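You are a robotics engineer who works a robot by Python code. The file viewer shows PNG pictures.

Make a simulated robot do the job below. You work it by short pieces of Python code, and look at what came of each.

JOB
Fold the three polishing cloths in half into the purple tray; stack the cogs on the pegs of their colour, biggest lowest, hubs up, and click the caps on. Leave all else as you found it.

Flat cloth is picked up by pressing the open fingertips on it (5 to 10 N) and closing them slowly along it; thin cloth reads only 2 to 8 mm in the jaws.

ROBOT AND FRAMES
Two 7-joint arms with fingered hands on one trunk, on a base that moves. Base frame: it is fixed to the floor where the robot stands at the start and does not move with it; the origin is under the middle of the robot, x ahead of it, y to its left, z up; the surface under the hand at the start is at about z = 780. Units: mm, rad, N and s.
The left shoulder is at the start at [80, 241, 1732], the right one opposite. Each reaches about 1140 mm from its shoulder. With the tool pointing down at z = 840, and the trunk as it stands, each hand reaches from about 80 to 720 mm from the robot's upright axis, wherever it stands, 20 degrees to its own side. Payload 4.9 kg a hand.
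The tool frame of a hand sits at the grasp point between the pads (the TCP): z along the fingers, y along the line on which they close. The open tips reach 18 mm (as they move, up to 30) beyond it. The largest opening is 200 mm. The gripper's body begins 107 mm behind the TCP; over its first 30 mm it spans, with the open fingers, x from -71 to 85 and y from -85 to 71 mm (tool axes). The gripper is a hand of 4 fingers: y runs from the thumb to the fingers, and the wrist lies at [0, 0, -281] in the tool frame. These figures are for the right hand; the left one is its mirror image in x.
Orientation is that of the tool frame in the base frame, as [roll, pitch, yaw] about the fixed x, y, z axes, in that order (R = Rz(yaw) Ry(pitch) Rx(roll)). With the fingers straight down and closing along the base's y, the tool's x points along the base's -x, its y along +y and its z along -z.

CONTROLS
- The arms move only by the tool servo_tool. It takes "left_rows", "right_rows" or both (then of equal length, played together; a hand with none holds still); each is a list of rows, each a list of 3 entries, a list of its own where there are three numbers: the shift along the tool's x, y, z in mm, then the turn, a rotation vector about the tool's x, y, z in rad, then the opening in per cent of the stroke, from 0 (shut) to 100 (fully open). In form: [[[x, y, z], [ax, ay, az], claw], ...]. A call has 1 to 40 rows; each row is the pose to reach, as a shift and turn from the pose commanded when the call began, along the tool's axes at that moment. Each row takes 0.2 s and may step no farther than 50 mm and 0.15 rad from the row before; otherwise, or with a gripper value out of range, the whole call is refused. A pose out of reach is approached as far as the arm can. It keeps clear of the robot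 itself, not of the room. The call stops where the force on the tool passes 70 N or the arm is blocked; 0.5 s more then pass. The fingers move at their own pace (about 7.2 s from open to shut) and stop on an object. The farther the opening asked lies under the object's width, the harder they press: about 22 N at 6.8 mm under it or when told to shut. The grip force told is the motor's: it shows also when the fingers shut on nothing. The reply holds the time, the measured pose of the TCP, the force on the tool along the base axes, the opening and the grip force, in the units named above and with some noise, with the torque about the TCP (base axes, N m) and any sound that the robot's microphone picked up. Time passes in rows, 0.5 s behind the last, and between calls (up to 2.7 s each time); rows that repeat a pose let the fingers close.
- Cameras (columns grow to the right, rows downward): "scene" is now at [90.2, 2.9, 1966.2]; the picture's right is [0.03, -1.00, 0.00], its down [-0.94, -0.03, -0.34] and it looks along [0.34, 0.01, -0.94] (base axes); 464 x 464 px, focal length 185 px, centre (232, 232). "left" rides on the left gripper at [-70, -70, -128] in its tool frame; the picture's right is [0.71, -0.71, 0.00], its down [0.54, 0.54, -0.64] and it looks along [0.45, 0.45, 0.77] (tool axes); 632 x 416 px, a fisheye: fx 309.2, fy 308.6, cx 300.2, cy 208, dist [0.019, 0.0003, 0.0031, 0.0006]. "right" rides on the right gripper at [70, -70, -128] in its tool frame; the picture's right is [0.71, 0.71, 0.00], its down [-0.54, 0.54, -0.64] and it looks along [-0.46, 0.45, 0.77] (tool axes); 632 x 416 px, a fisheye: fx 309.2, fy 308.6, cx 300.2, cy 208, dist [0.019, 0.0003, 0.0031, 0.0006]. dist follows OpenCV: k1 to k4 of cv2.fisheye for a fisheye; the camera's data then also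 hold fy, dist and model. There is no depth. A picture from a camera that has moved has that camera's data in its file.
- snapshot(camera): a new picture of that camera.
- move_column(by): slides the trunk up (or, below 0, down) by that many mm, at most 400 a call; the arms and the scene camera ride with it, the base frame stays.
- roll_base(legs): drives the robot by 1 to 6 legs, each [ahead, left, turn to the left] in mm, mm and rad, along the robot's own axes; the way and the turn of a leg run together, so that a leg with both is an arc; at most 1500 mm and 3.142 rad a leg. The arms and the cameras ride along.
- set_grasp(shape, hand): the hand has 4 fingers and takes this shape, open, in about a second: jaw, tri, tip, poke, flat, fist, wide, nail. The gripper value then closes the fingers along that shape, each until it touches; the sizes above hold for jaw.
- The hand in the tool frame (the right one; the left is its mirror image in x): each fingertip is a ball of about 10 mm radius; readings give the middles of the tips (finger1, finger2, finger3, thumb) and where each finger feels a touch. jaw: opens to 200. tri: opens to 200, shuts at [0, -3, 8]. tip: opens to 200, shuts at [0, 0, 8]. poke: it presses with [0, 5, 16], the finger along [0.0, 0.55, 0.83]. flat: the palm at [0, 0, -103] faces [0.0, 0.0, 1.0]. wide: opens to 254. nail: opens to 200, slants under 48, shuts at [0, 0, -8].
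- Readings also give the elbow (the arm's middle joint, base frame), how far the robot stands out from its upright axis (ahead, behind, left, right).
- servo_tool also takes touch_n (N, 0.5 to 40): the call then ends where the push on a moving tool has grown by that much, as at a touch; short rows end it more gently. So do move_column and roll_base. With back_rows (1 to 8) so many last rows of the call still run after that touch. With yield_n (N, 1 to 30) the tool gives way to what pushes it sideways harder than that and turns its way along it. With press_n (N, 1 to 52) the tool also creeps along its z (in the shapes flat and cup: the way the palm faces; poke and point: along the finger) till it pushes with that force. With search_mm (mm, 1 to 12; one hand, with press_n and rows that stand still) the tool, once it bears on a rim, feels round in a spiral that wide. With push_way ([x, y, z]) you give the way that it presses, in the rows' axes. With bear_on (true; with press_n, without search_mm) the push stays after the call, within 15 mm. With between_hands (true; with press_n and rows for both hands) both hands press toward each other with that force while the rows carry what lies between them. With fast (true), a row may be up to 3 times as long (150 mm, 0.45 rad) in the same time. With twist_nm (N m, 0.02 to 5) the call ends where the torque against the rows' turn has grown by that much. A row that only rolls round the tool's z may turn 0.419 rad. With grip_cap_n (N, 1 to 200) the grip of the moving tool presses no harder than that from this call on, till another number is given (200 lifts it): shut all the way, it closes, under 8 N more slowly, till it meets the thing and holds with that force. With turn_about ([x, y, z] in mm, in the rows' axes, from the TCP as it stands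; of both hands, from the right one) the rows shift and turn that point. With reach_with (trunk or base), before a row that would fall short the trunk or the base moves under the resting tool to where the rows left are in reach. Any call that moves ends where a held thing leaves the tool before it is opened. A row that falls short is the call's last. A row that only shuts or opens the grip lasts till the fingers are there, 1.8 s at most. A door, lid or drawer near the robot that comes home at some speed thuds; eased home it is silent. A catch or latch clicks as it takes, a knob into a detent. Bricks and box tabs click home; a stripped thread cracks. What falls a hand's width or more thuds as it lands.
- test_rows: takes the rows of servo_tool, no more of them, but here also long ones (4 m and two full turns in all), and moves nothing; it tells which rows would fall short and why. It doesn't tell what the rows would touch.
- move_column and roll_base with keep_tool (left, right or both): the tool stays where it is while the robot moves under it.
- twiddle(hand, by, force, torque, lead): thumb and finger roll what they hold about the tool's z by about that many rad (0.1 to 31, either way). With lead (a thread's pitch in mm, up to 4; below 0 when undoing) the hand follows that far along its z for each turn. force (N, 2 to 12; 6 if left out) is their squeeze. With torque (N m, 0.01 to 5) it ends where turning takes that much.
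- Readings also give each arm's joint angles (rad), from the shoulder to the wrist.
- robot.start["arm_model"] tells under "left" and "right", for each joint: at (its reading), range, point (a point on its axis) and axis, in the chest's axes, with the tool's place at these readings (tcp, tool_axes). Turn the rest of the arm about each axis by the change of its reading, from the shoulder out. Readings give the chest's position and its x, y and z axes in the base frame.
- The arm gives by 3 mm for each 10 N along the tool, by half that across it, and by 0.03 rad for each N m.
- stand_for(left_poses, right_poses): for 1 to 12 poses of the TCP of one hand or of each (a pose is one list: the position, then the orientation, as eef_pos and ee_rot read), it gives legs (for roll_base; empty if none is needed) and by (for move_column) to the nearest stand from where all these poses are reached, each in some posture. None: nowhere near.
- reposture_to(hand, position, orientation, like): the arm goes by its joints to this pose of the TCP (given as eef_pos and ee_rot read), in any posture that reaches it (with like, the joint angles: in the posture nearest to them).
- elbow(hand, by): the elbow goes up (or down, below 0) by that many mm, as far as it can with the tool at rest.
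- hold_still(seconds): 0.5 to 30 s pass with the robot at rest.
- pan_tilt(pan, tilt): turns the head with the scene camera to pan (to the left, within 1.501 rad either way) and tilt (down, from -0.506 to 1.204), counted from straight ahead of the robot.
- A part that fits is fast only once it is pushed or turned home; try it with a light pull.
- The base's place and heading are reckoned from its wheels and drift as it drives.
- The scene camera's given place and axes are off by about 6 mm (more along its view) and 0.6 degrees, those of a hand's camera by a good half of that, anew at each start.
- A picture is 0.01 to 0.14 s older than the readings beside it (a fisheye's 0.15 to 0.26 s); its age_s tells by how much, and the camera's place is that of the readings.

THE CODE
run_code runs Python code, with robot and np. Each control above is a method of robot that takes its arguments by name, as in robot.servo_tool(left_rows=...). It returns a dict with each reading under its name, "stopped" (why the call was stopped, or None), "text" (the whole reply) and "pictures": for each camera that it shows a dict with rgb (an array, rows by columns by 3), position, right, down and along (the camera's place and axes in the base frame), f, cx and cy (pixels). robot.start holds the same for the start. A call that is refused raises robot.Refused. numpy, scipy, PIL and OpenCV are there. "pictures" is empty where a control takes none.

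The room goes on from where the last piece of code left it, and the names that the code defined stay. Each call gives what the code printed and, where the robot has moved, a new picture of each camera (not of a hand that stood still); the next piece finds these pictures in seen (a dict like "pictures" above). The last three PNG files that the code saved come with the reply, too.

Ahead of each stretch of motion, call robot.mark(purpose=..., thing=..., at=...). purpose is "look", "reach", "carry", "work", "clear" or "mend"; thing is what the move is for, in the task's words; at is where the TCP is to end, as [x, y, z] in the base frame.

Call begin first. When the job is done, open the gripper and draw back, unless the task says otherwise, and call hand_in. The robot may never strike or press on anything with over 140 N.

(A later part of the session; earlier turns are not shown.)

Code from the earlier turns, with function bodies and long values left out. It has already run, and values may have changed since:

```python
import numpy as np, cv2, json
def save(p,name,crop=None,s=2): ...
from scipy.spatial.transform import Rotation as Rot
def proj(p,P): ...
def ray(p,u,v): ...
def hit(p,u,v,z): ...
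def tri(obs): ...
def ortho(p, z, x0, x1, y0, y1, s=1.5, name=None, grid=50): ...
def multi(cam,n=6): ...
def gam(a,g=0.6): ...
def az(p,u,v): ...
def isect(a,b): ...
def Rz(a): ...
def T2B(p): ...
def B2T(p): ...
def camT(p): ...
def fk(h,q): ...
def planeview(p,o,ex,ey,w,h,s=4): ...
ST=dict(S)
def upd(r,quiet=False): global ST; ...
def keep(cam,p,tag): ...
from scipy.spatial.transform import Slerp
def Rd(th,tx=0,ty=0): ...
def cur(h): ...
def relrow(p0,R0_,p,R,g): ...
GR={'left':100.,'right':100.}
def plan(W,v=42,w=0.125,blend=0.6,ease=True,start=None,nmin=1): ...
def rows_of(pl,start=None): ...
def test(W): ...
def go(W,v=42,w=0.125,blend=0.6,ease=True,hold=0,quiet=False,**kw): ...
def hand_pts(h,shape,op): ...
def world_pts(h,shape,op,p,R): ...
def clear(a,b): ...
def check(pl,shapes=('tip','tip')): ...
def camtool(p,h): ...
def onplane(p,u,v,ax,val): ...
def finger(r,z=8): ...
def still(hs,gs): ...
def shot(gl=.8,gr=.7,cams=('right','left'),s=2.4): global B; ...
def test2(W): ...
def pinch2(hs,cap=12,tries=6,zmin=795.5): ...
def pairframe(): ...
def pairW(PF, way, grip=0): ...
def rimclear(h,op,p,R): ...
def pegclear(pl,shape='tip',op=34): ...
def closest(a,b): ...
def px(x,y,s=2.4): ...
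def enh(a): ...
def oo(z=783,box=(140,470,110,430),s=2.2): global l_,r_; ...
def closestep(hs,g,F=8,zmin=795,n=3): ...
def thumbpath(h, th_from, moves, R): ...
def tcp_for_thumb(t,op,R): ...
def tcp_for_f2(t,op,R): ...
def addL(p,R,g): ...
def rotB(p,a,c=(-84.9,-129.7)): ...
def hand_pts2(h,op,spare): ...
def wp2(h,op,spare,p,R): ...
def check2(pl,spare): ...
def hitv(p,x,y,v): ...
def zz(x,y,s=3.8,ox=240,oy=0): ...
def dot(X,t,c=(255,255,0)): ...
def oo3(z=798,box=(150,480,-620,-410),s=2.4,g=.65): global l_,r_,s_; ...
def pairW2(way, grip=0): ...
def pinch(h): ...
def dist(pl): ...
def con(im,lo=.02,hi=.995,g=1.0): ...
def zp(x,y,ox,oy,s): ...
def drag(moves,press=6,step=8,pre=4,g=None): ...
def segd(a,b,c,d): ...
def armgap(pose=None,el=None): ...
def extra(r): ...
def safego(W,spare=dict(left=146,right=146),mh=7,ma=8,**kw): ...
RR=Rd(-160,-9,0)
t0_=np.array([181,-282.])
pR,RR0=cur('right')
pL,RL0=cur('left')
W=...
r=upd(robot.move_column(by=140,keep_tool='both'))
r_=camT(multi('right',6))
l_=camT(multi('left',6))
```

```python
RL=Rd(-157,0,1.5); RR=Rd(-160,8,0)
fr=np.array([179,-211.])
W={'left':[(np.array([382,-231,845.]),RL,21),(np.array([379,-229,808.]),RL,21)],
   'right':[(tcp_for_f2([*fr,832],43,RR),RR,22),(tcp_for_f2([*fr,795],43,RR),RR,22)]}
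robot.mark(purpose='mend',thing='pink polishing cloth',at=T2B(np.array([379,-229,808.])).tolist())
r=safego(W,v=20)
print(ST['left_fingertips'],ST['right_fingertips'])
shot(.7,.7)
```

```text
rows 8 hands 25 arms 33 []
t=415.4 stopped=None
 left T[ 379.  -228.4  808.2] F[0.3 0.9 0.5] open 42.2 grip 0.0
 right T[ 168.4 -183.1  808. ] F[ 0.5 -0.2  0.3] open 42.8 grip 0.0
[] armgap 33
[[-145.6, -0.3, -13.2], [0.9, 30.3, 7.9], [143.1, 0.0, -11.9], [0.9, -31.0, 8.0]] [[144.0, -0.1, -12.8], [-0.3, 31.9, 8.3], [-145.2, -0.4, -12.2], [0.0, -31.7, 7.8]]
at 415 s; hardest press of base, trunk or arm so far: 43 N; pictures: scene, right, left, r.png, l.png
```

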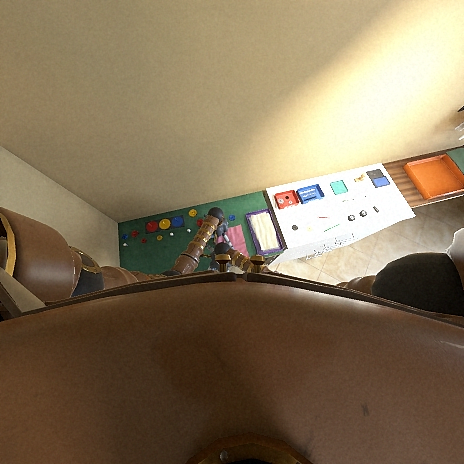

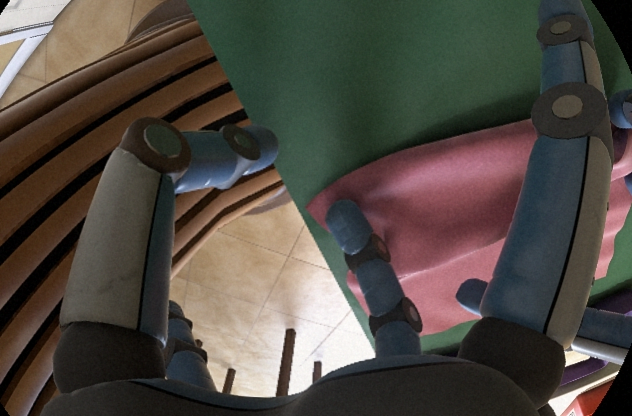

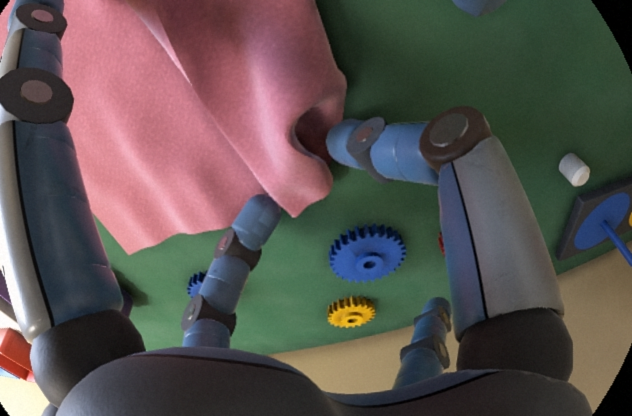

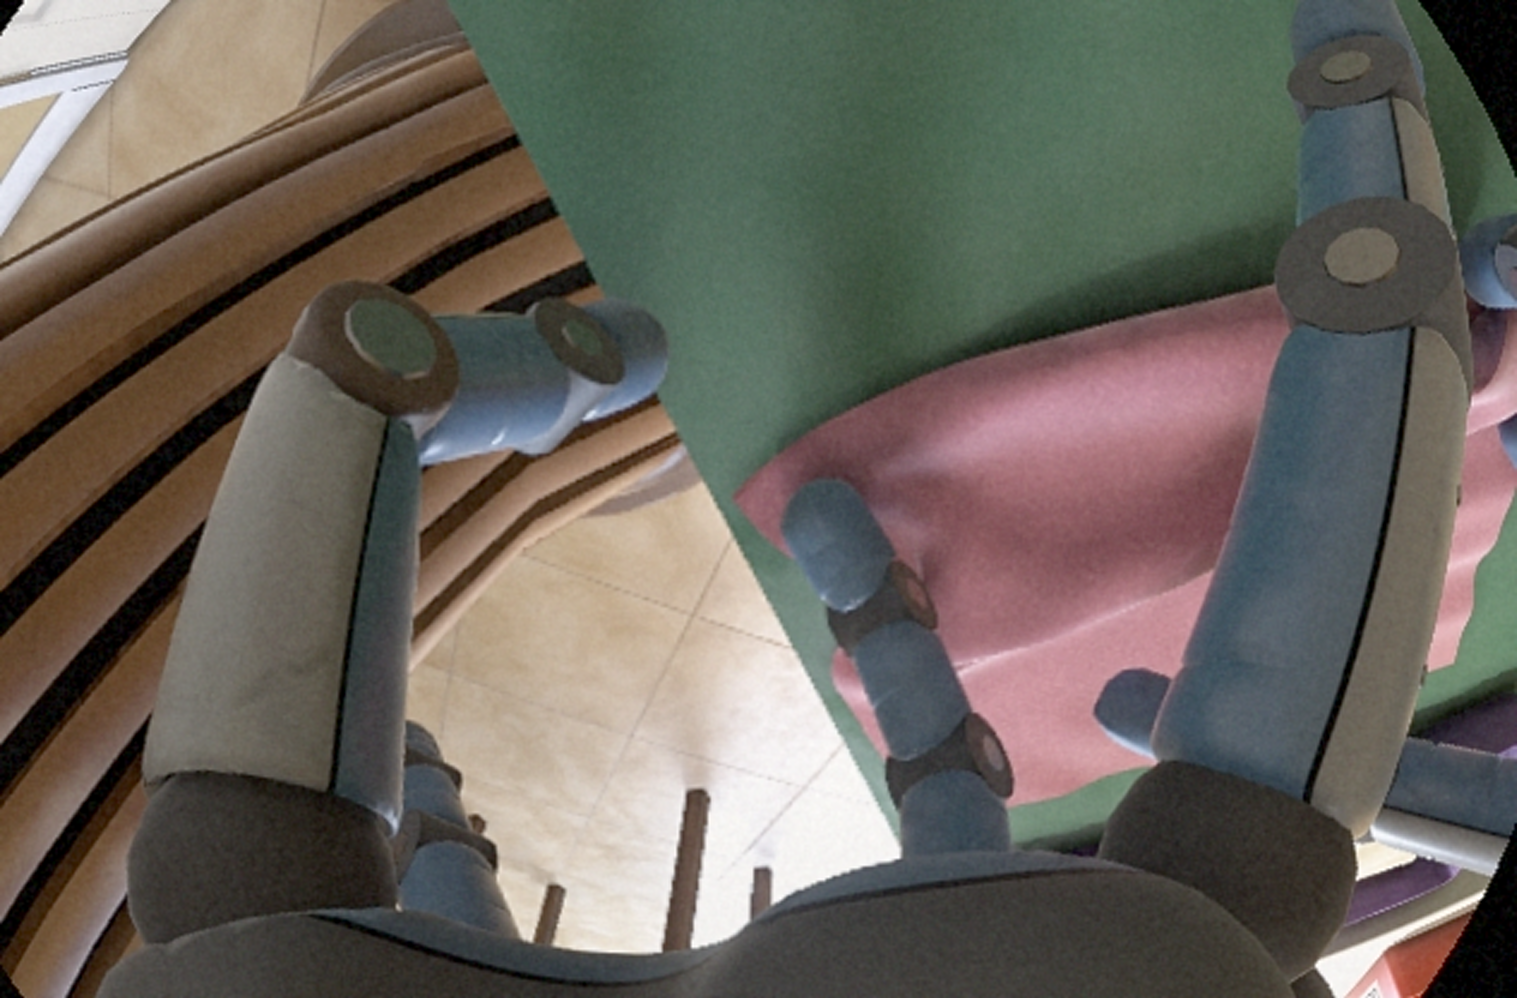

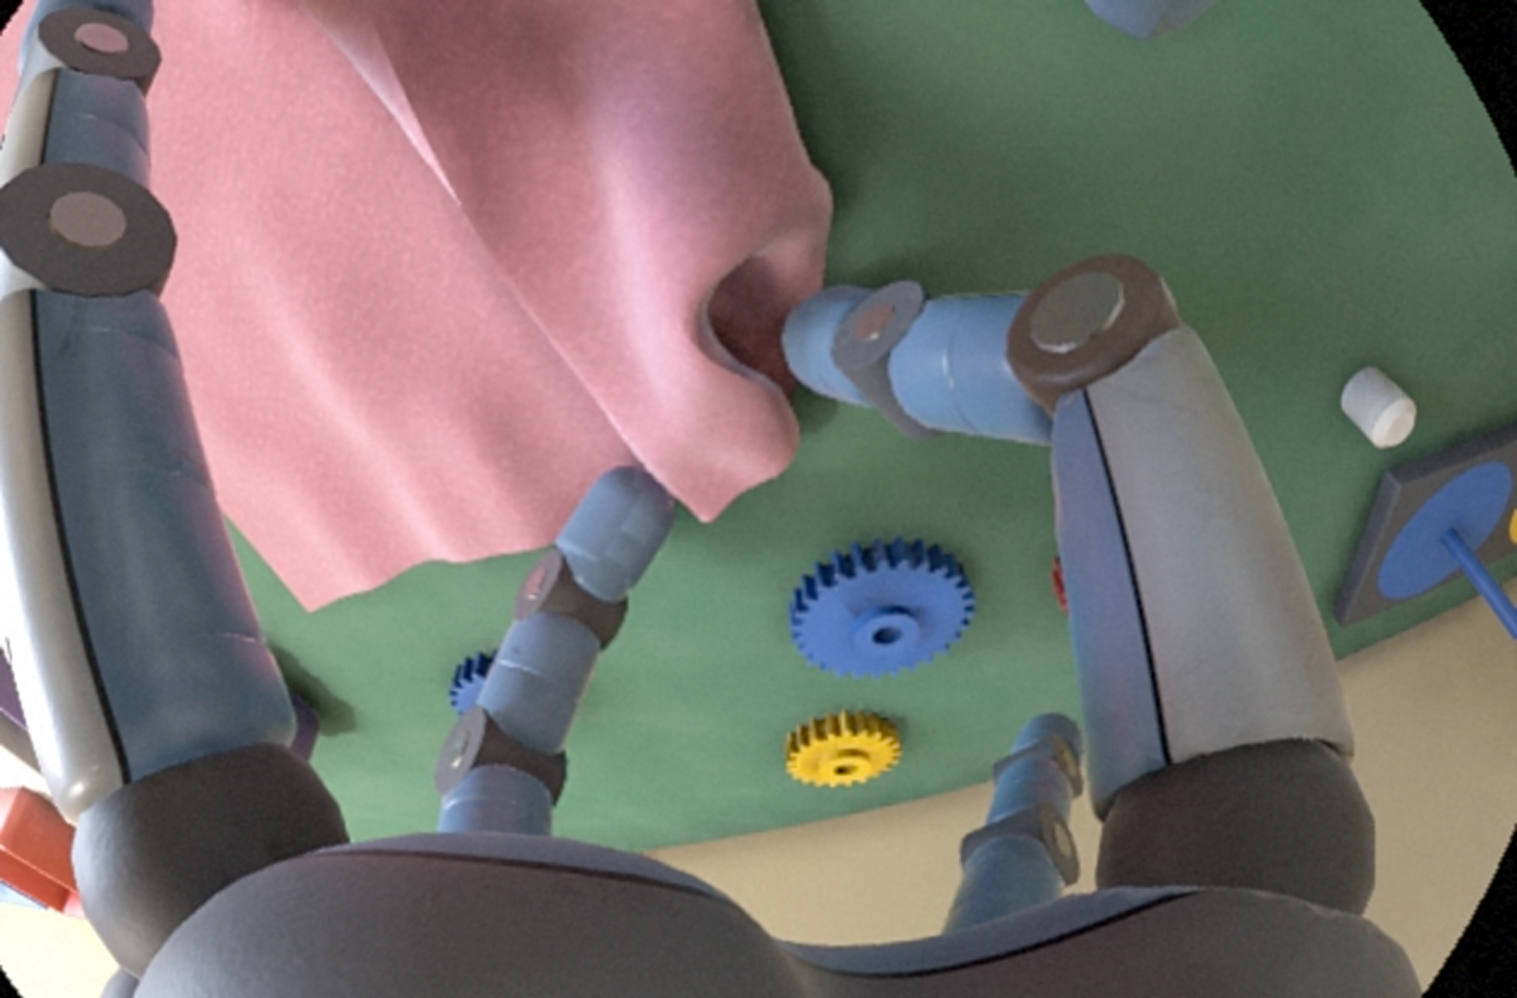

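```python
p0,R0=cur('left')
rows=[relrow(p0,R0,(376,-229,806.5),RL,g) for g in (17,12,8,4,4)]
r=upd(robot.servo_tool(left_rows=rows,grip_cap_n=12)); extra(r); print(ST['left_fingertips'])
r=go({'left':[(np.array([376,-226,825.]),RL,0),(np.array([376,-212,868.]),RL,0)]},v=13); extra(r); print(ST['left_fingertips'])
shot(.7,.7)
```

```text
t=417.4 stopped=None
 left T[ 375.9 -229.6  806.9] F[-0.   1.   1.1] open 20.4 grip 12.4
 right T[ 168.1 -183.   807.6] F[ 0.5 -0.6  0.6] open 42.8 grip 0.1
[] armgap 33
[[-119.9, -0.2, 3.7], [-0.2, 7.3, 0.9], [124.1, 0.5, 3.0], [-0.4, -12.7, 3.3]]
t=419.6 stopped=None
 left T[ 375.4 -212.   868.5] F[0.7 0.1 0.2] open 15.3 grip 11.8
 right T[ 168.2 -183.1  807.6] F[ 0.7 -0.   0.1] open 42.8 grip 0.0
[] armgap 44
[[-114.8, 0.0, 6.3], [0.8, 6.7, 3.2], [115.2, -0.1, 6.4], [-0.4, -11.6, 5.0]]
at 420 s; hardest press of base, trunk or arm so far: 43 N; pictures: scene, left, r.png, l.png
```

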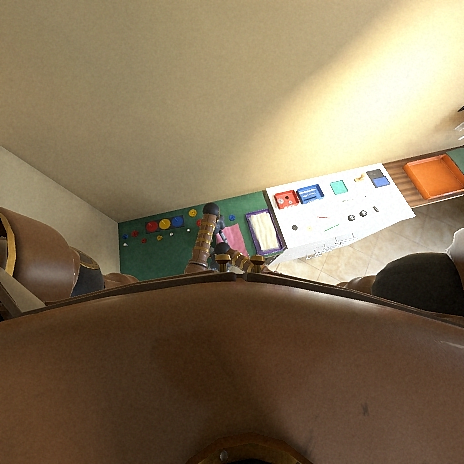

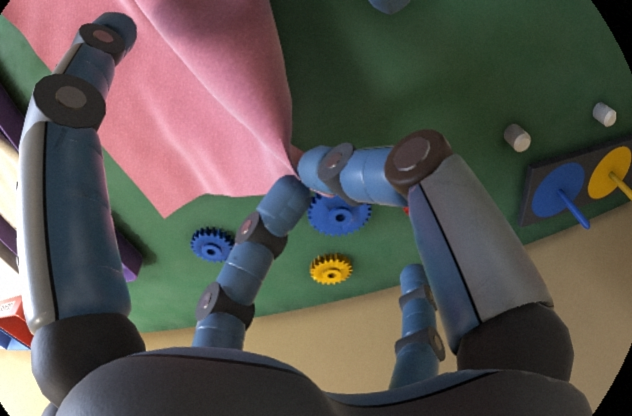

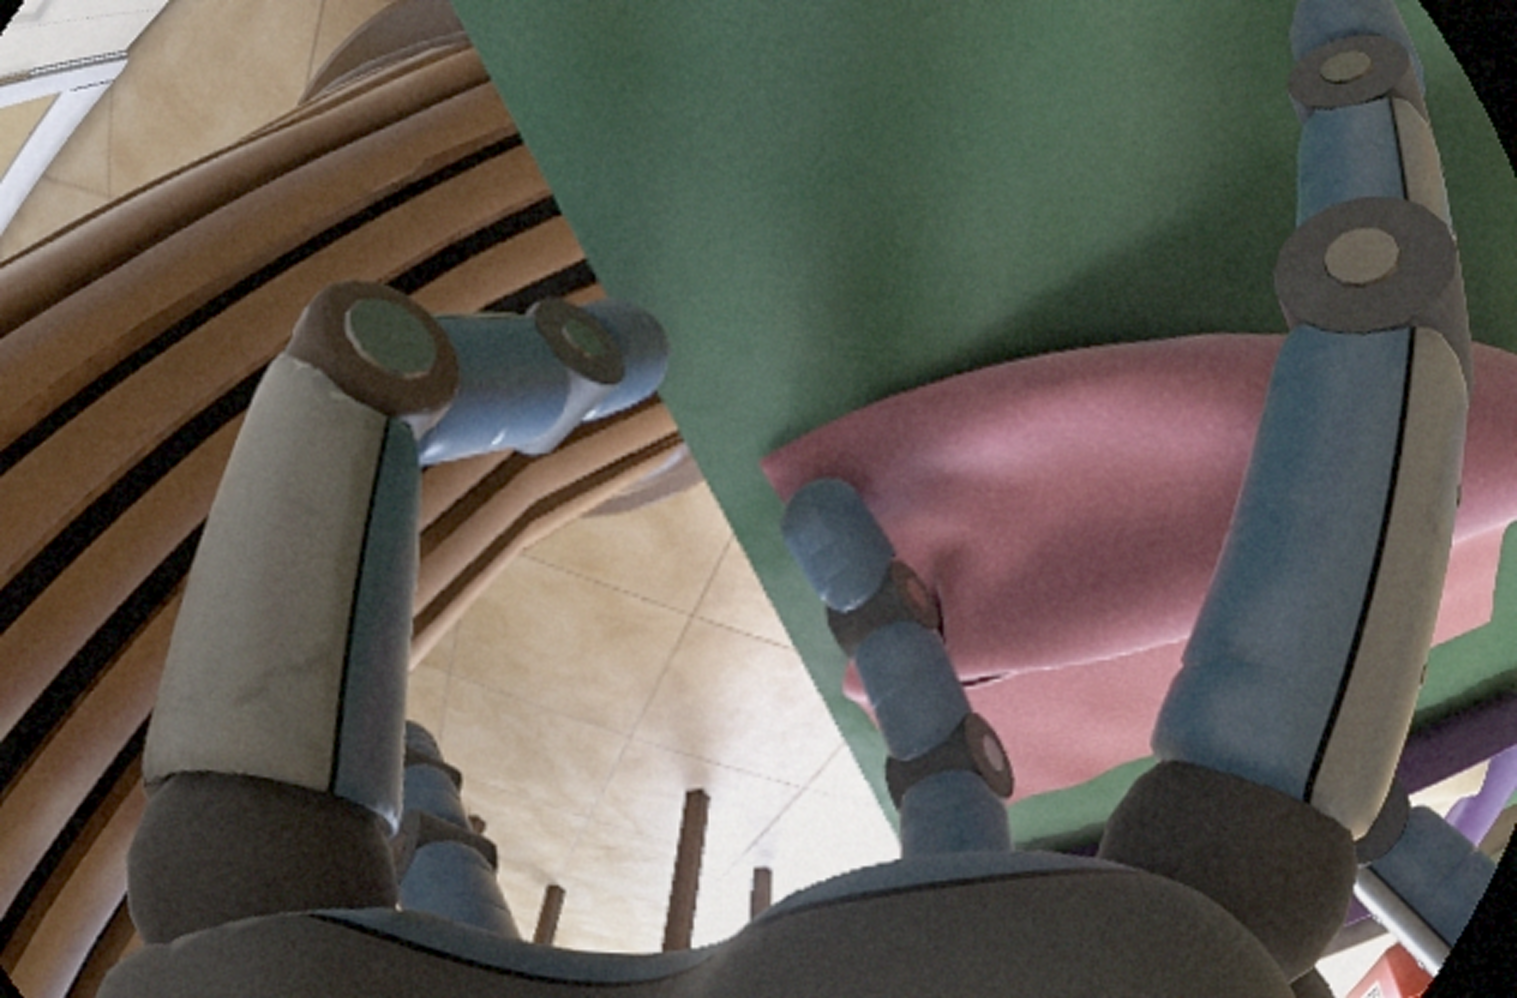

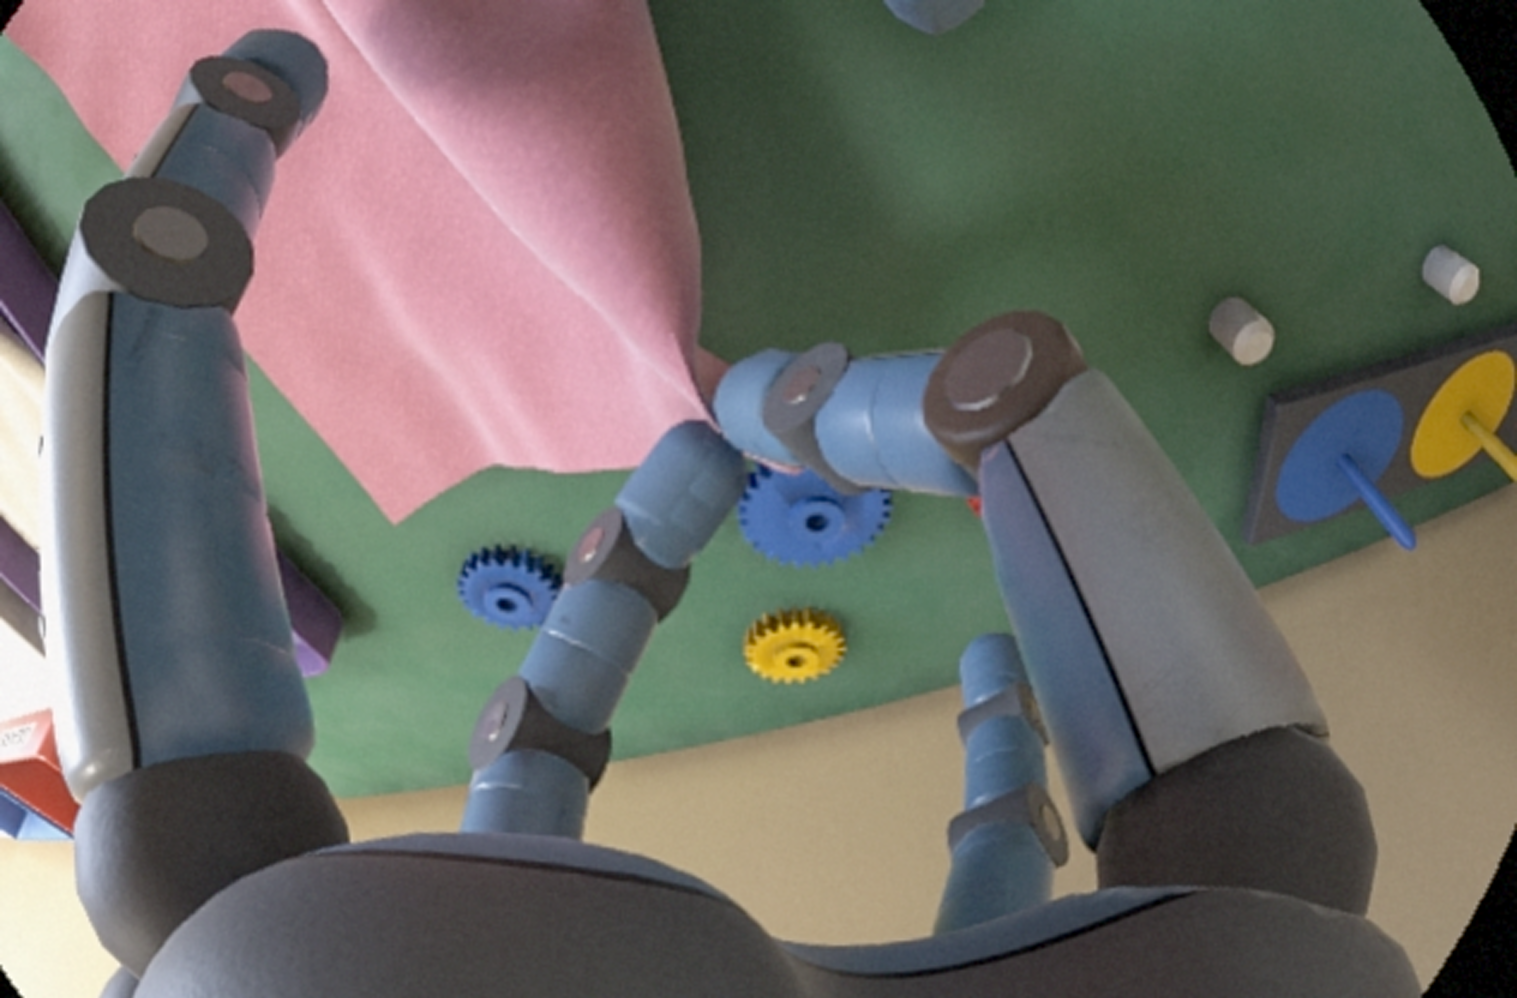

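```python
pR,_=cur('right'); pL,_=cur('left')
z=802.6
W={'right':[(np.array([pR[0],pR[1],z]),RR,22),(np.array([pR[0]+1,pR[1]+10,z]),RR,22),(np.array([pR[0]+6,pR[1]+88,z]),RR,22)],
   'left':[(pL,RL,0),(pL+[1,8,0],RL,0),(np.array([384,-135,862.]),RL,0)]}
r=safego(W,spare=dict(left=116,right=146),v=8,blend=0.15)
print(ST['left_fingertips'],ST['right_fingertips'])
shot(.7,.7); oo3(788,(140,450,-400,-90),1.6)
```

```text
rows 13 hands 48 arms 30 []
t=422.8 stopped=None
 left T[ 384.6 -134.5  861.4] F[ 0.7 -1.2  0.8] open 15.3 grip 11.5
 right T[174.6 -95.6 804.1] F[ 0.4 -4.7  5.1] open 44.2 grip 0.0
[] armgap 26
[[-114.8, 0.0, 6.3], [0.8, 6.7, 3.2], [115.2, -0.1, 6.4], [-0.4, -11.6, 5.0]] [[144.0, -0.1, -12.8], [0.6, 30.9, 7.8], [-145.2, -0.4, -12.2], [0.0, -31.7, 7.8]]
at 423 s; hardest press of base, trunk or arm so far: 43 N; pictures: scene, right, left, r.png, l.png, o.png
```

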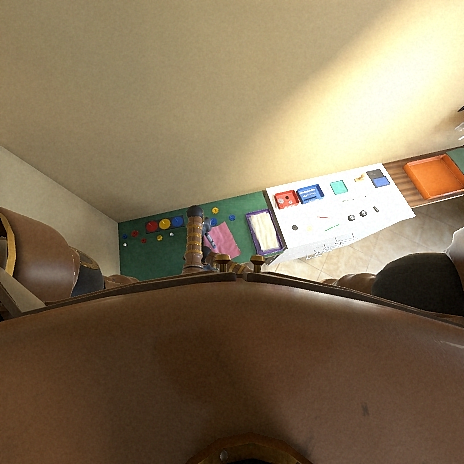

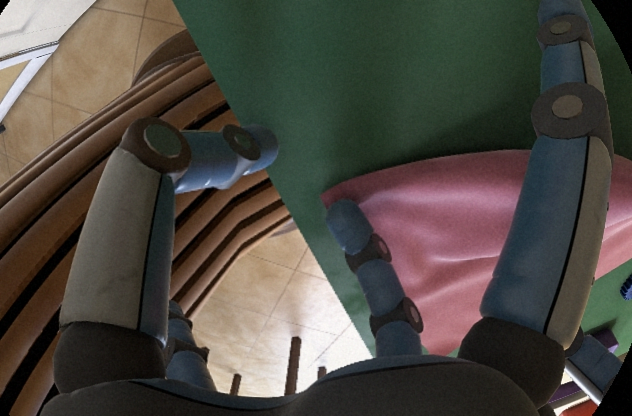

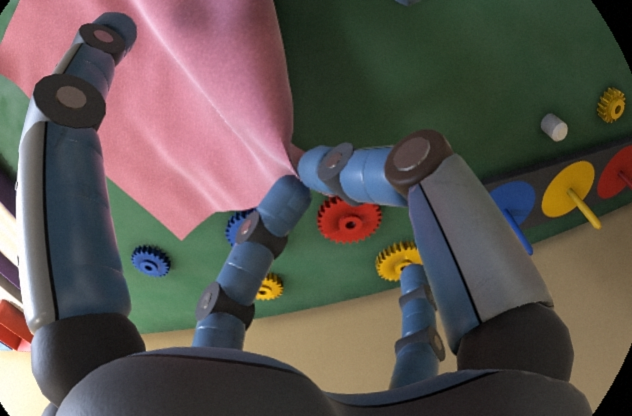

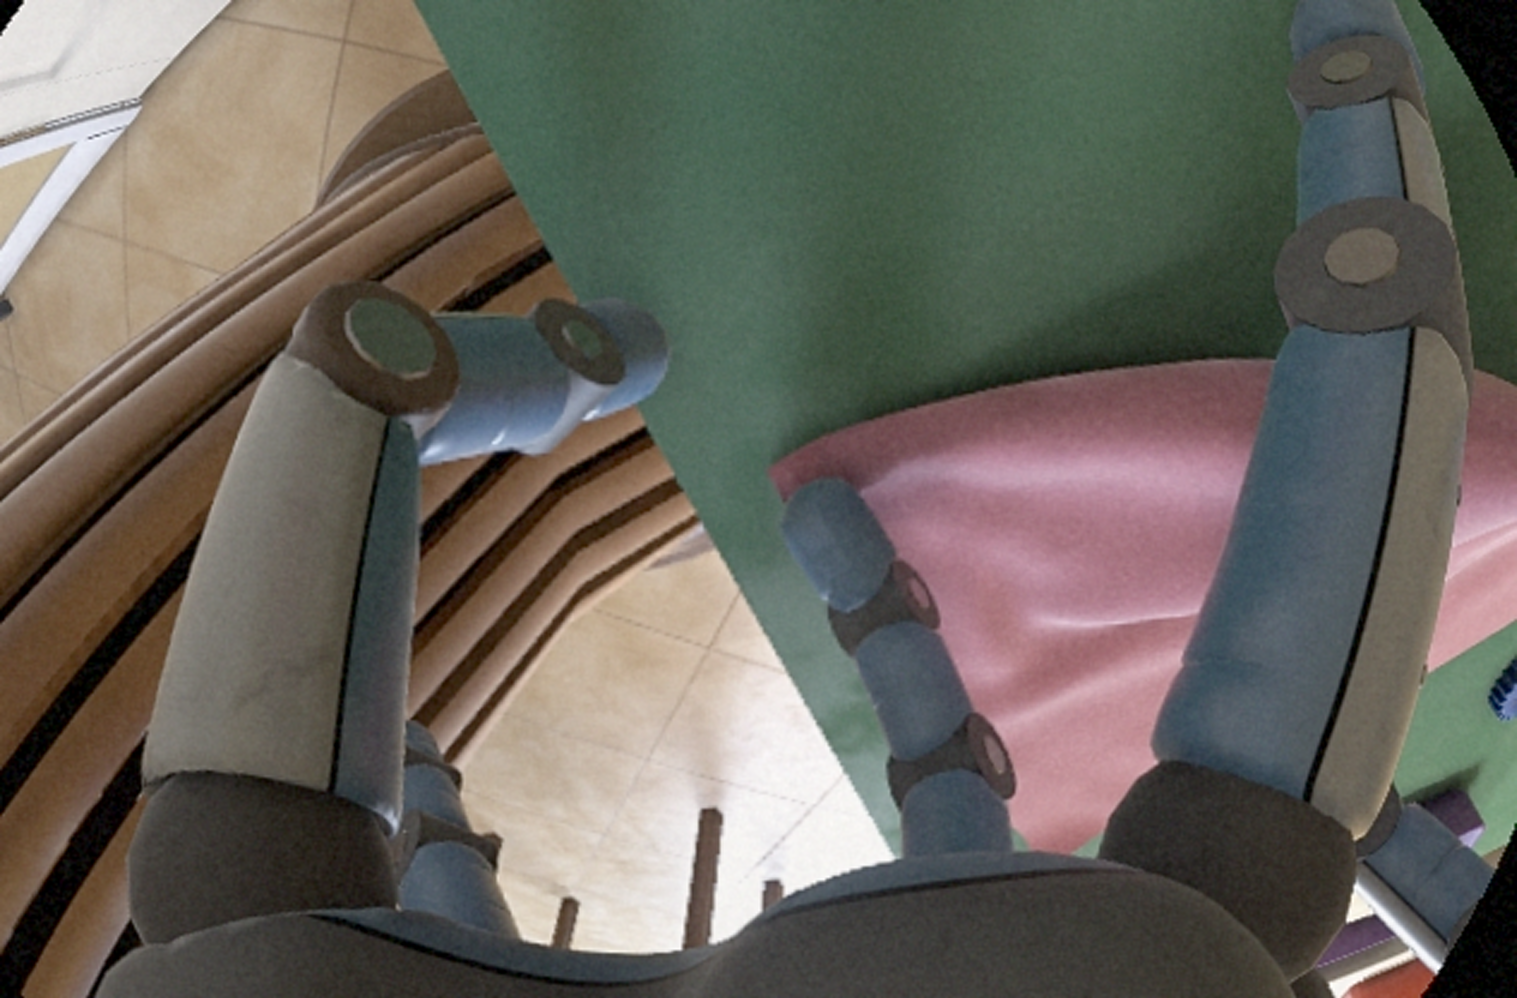

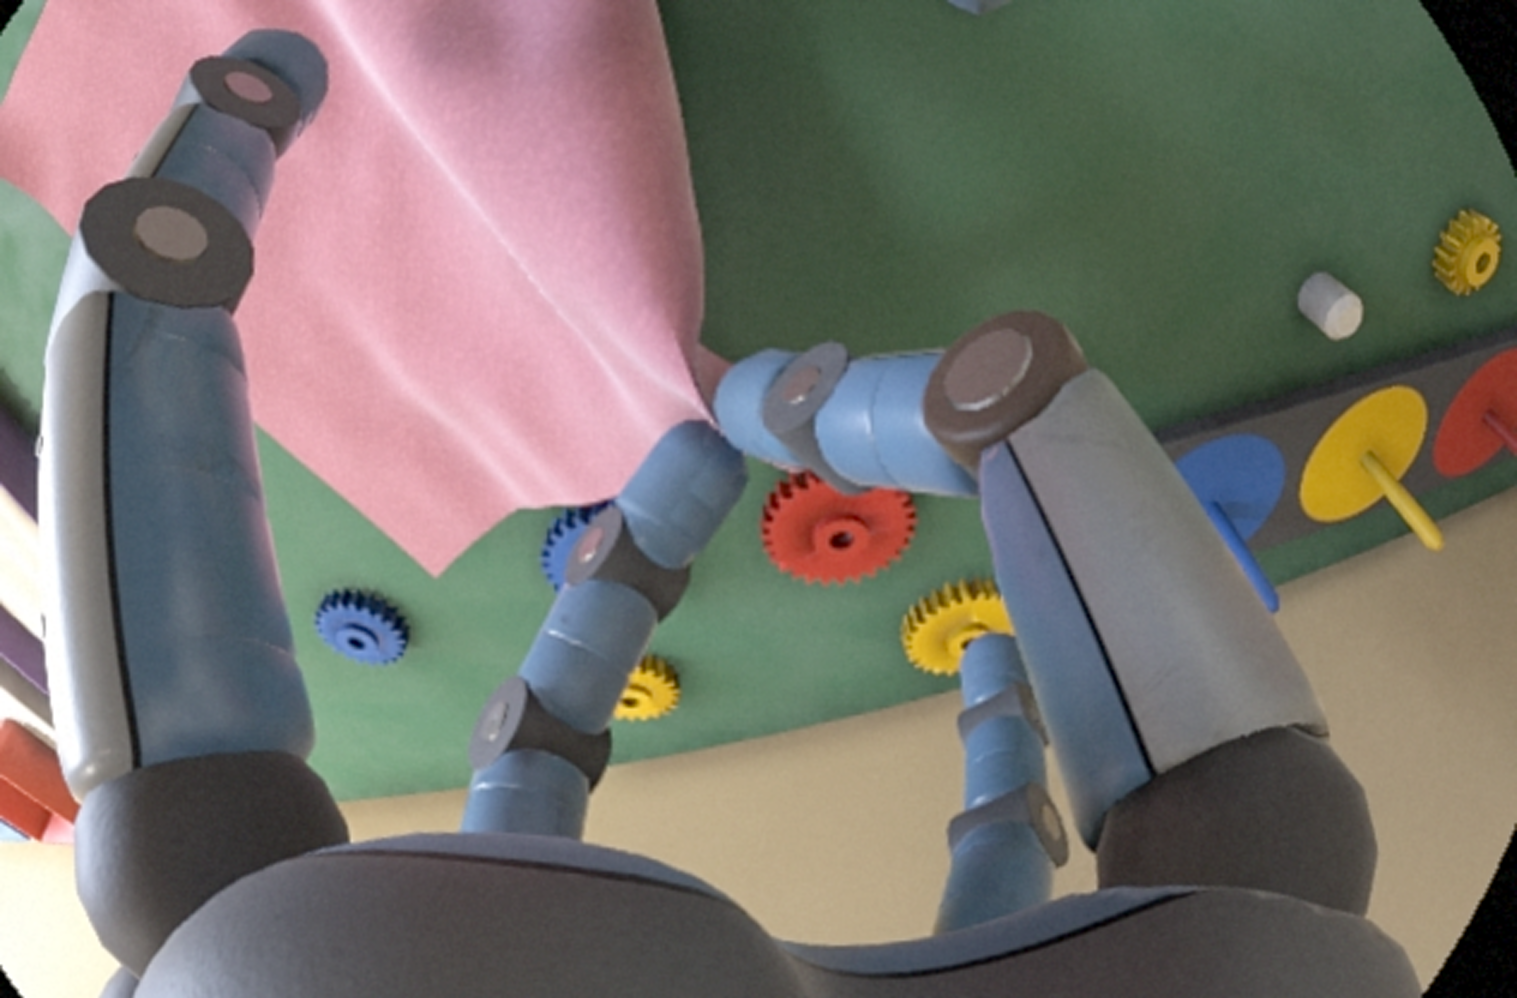

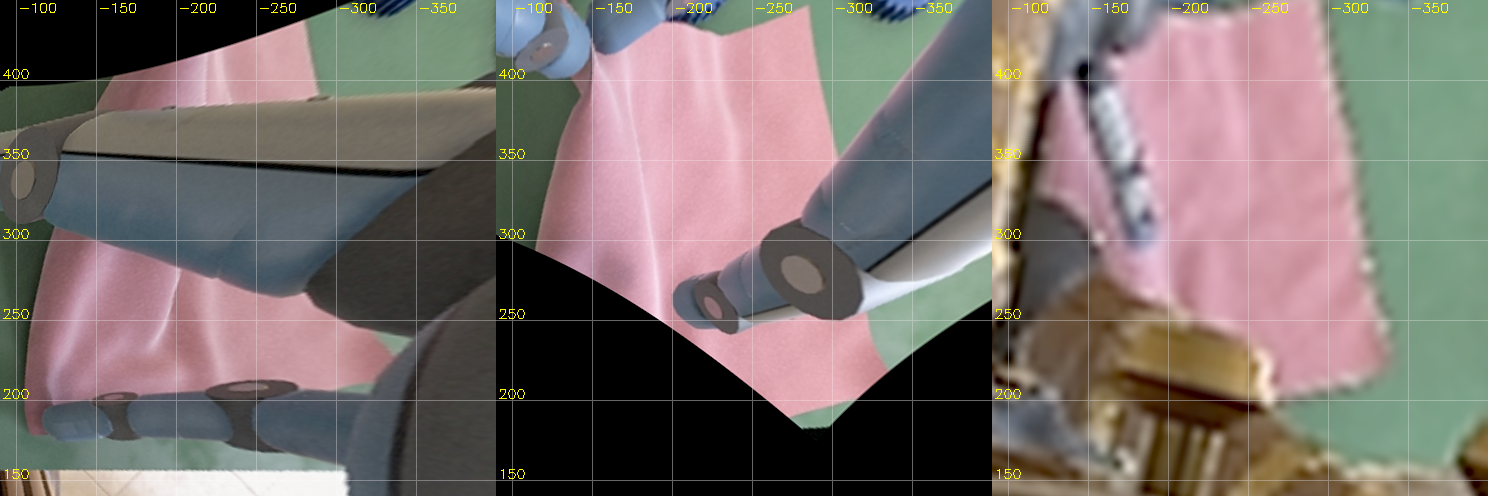

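```python
W={'left':[(np.array([385,-116,850.]),RL,0),(np.array([388,-118,836.]),RL,0),(np.array([393,-135,820.]),RL,0),(np.array([394,-150,813.]),RL,0)]}
r=safego(W,spare=dict(left=116,right=146),v=10,blend=0.4)
shot(.7,.7,cams=('left',))
```

```text
rows 9 hands 38 arms 0 []
NOT RUN [49, 52, 48, 43, 40, 38, 38, 38, 39] [26, 24, 22, 17, 12, 8, 4, 1, 0]
at 423 s; hardest press of base, trunk or arm so far: 43 N; pictures: scene, l.png
```

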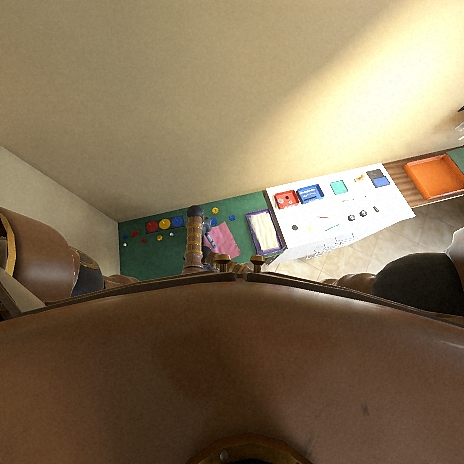

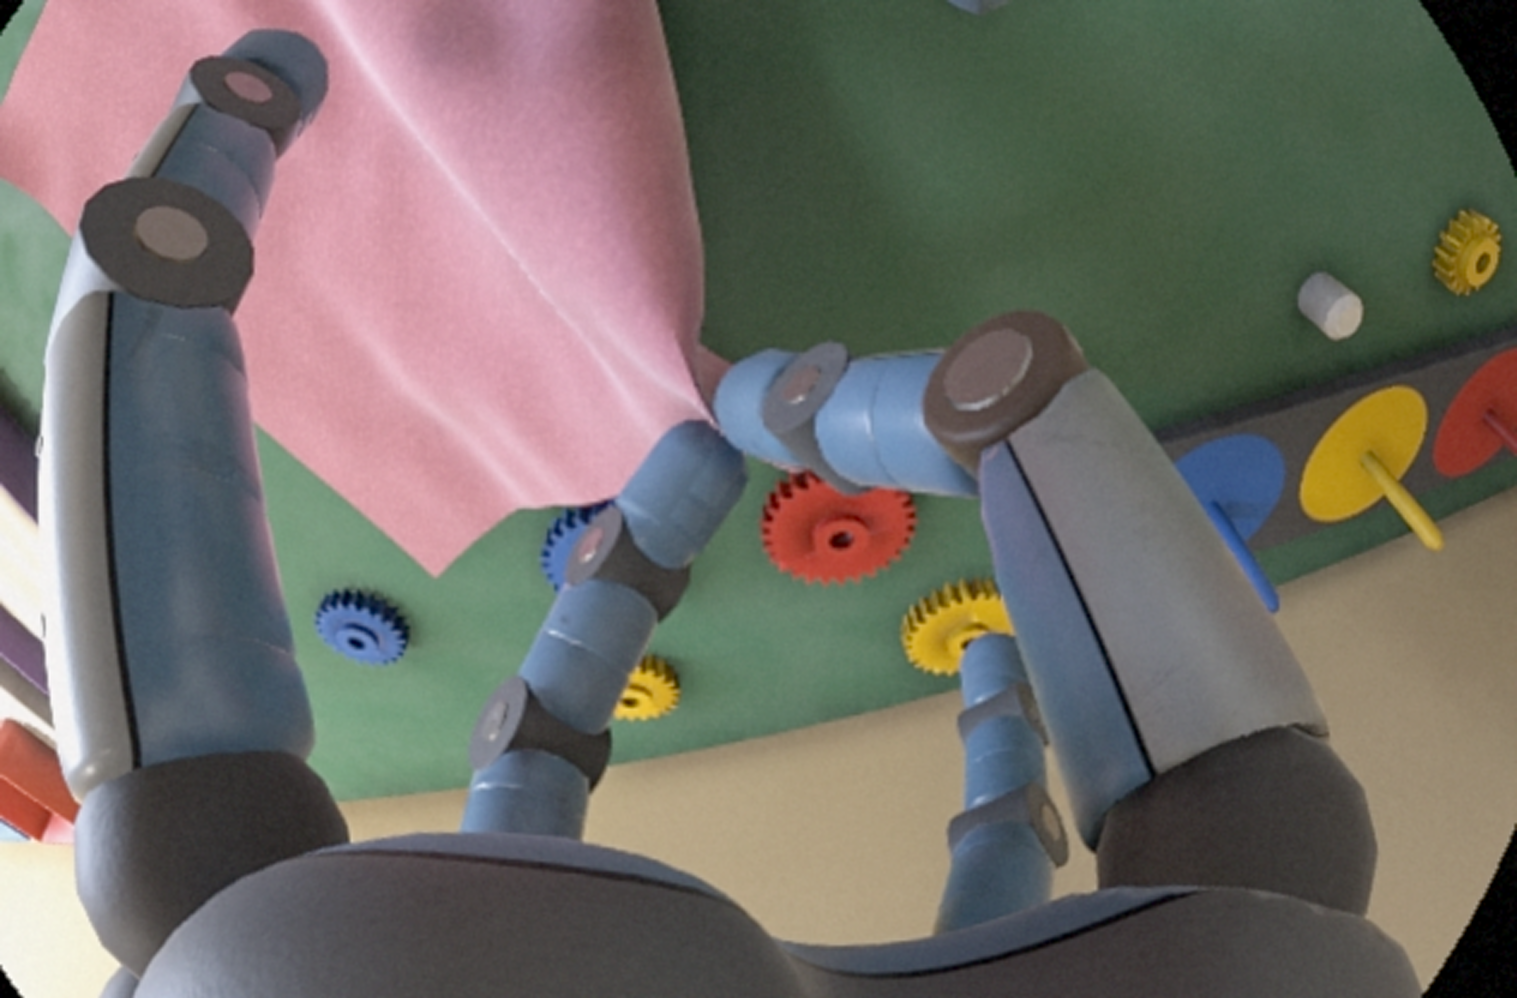

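```python
print(B2T(ST['left_elbow']).round())
pR,R0=cur('right'); f2=pR+R0@np.array([0,31.5,8]); f2[2]-=1
RR2=Rd(-160,14,0); RL2=Rd(-157,-10,1.5); RL1=Rd(-157,-5,1.5)
pr2=tcp_for_f2(f2,43,RR2); RRm=Rd(-160,11,0)
W={'left':[(np.array([385,-116,850.]),RL1,0),(np.array([388,-118,836.]),RL2,0),(np.array([393,-135,821.]),RL2,0),(np.array([394,-150,815.]),RL2,0)],
   'right':[(tcp_for_f2(f2,43,RRm),RRm,22),(pr2,RR2,22),(pr2,RR2,22),(pr2,RR2,22)]}
r=safego(W,spare=dict(left=116,right=146),v=10,w=0.06,blend=0.4,ma=15)
print(ST['left_fingertips'])
shot(.7,.7)
```

```text
[ -15.  -55. 1259.]
rows 9 hands 16 arms 19 []
t=425.0 stopped=None
 left T[ 393.4 -150.1  814.9] F[-1.5  0.5  1.2] open 15.3 grip 11.7
 right T[175.3 -96.  806.8] F[ 2.2 -2.6  3.3] open 43.9 grip 0.1
[] armgap 19
[[-114.8, 0.0, 6.3], [0.8, 6.7, 3.2], [115.2, -0.1, 6.4], [-0.4, -11.6, 5.0]]
at 425 s; hardest press of base, trunk or arm so far: 43 N; pictures: scene, right, left, r.png, l.png
```

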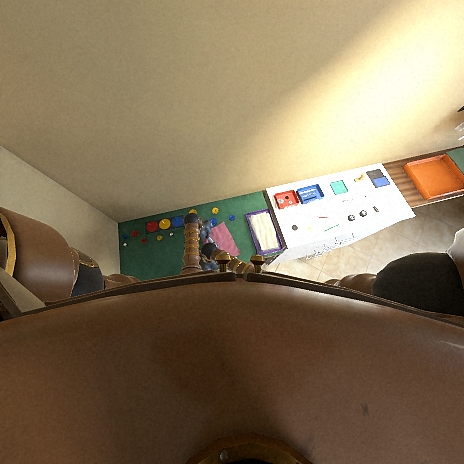

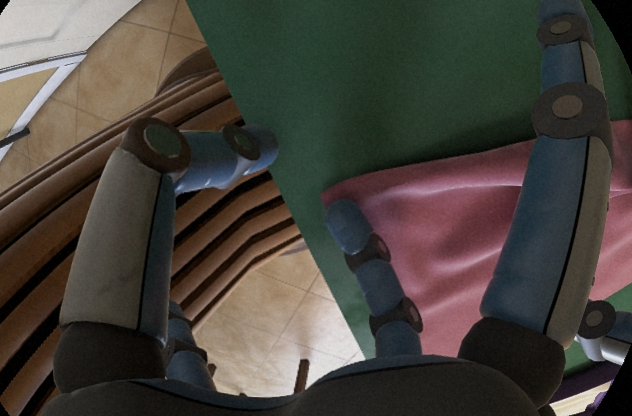

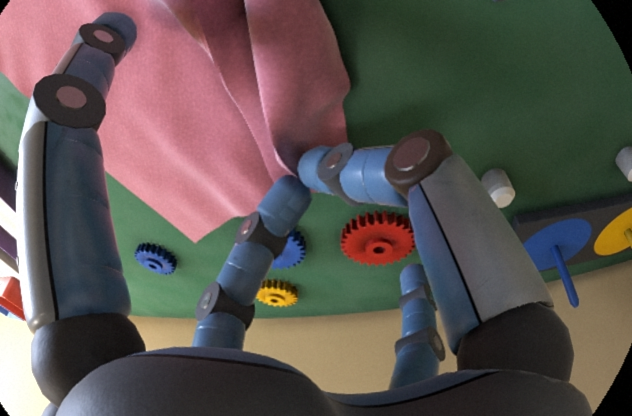

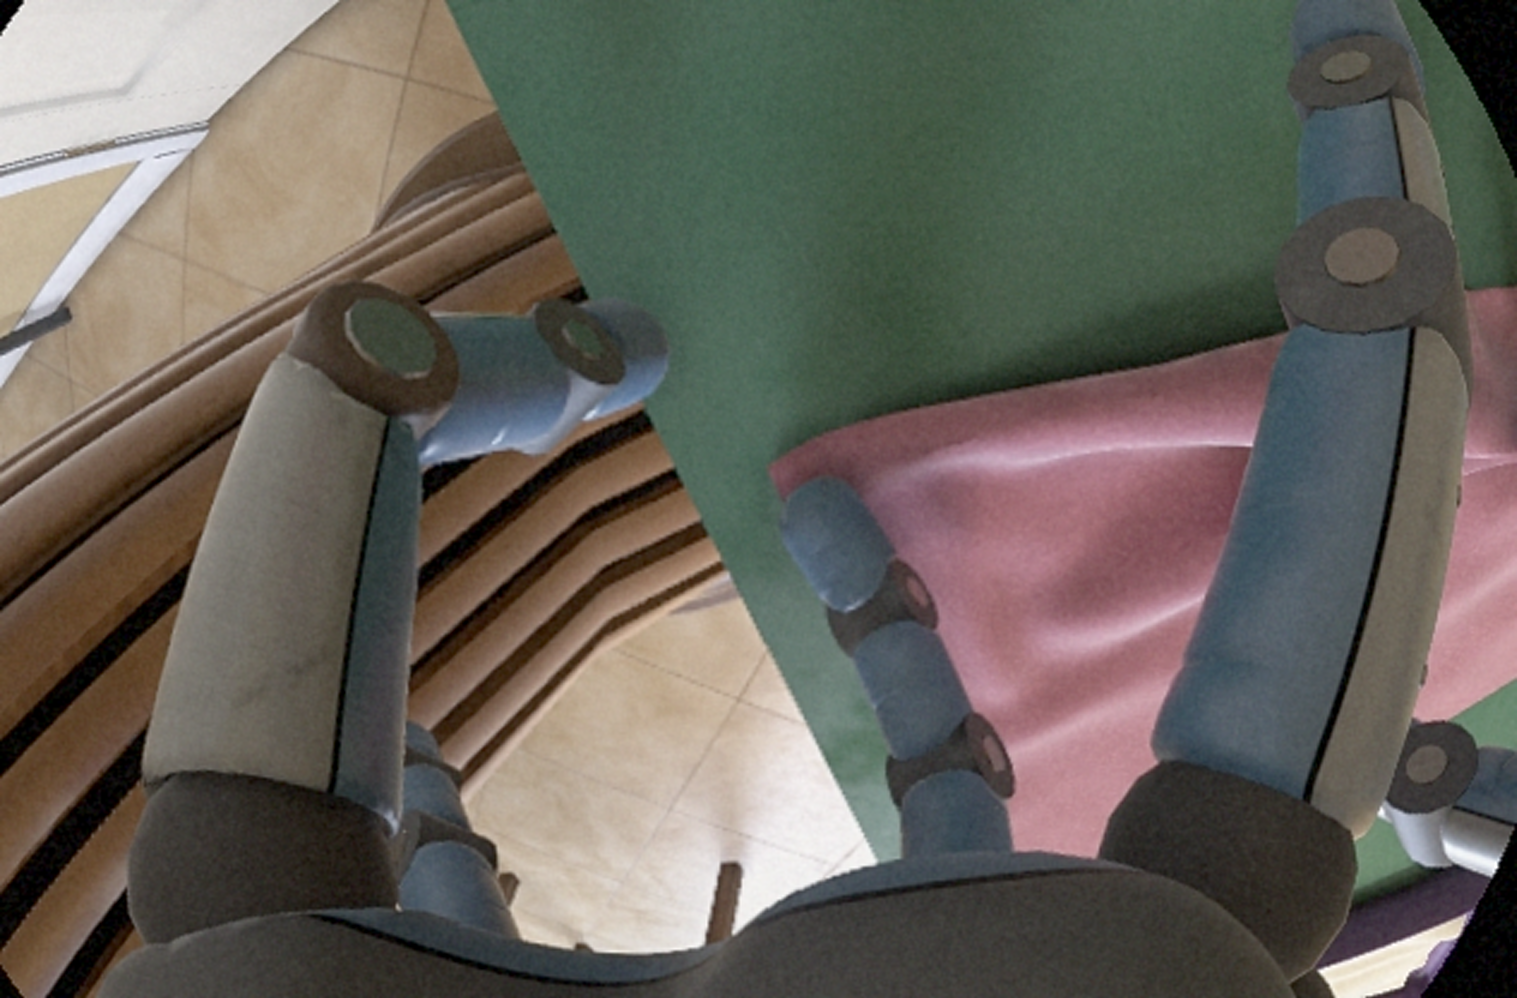

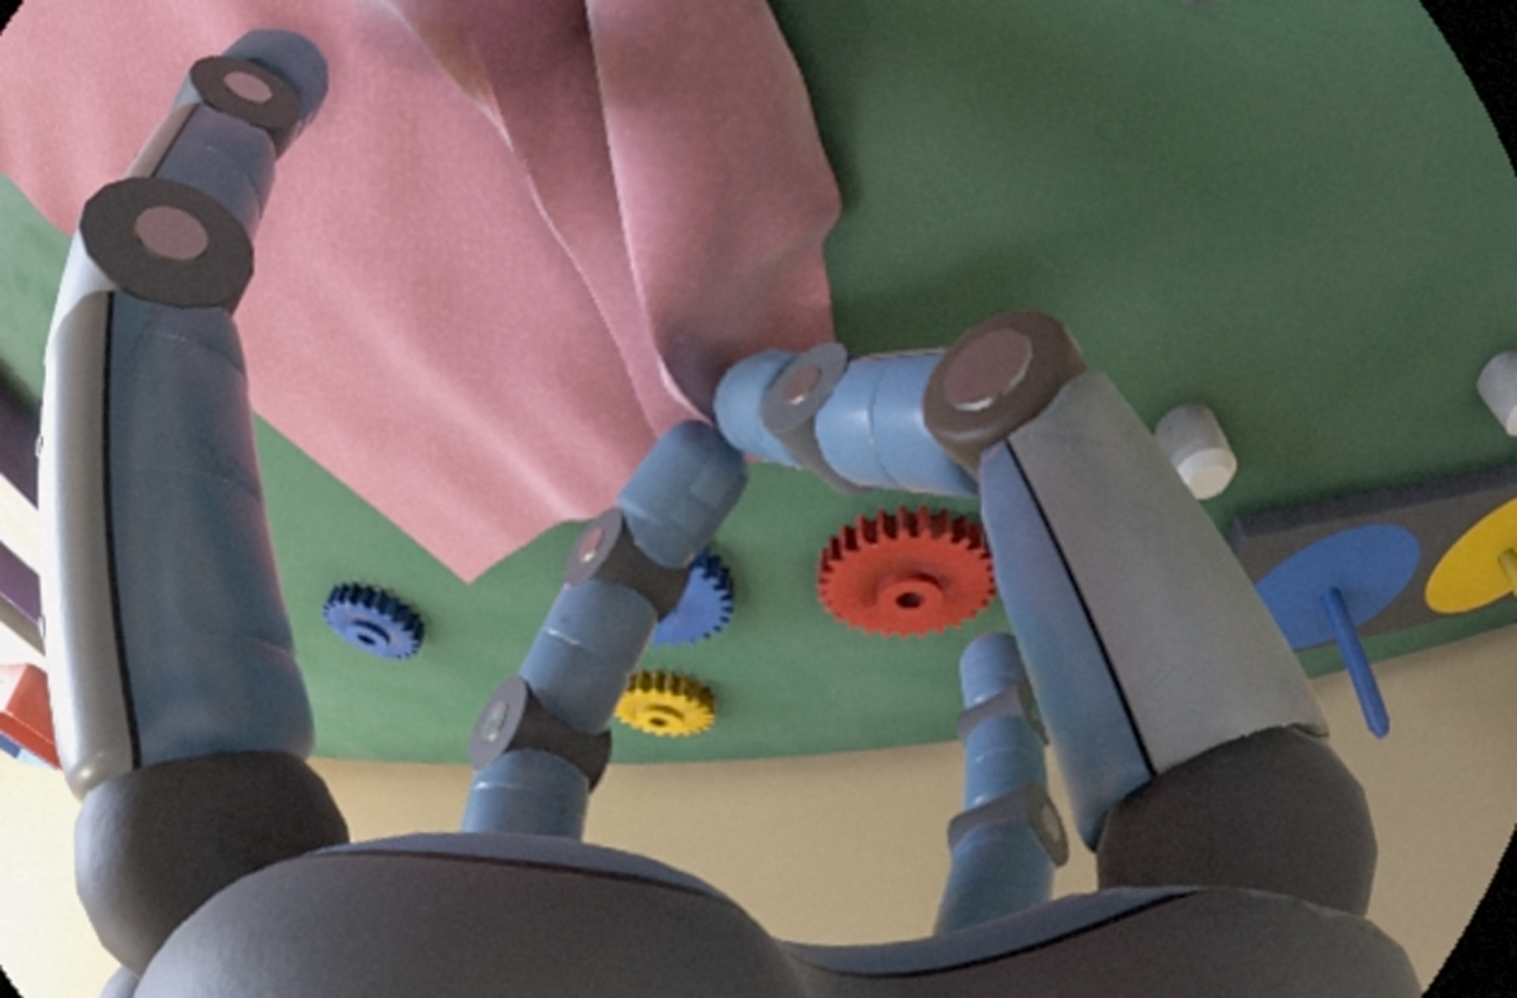

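```python
pL,R0=cur('left'); RL=Rd(-162,-13,1.5)
sl=Slerp([0,1],Rot.from_matrix([R0,RL]))
pl={'left':[(pL+[0,-3*k,z],sl(k).as_matrix(),22) for z,k in zip([0,1,3,6,10,14,18,21,23],[0,0,.1,.2,.4,.6,.8,.95,1])]}
print(check2(pl,dict(left=146,right=146)),armgap({'left':pl['left'][-1]}))
r=upd(robot.servo_tool(**rows_of(pl))); extra(r); GR['left']=22
print(ST['left_fingertips'])
shot(.7,.7,cams=('left',)); oo3(788,(140,470,-370,-60),1.6)
```

```text
[15, 16, 17, 19, 21, 23, 26, 28, 30] 33
t=427.9 stopped=None
 left T[ 392.5 -153.8  838.4] F[-0.3 -1.2  1. ] open 44.5 grip 0.1
 right T[175.5 -95.7 807.6] F[ 1.3 -2.3  6.2] open 42.5 grip 0.0
[] armgap 31
[[-145.7, 0.8, -12.5], [0.3, 31.7, 7.4], [145.7, 0.2, -12.3], [0.0, -30.6, 8.4]]
at 428 s; hardest press of base, trunk or arm so far: 43 N; pictures: scene, left, l.png, o.png
```

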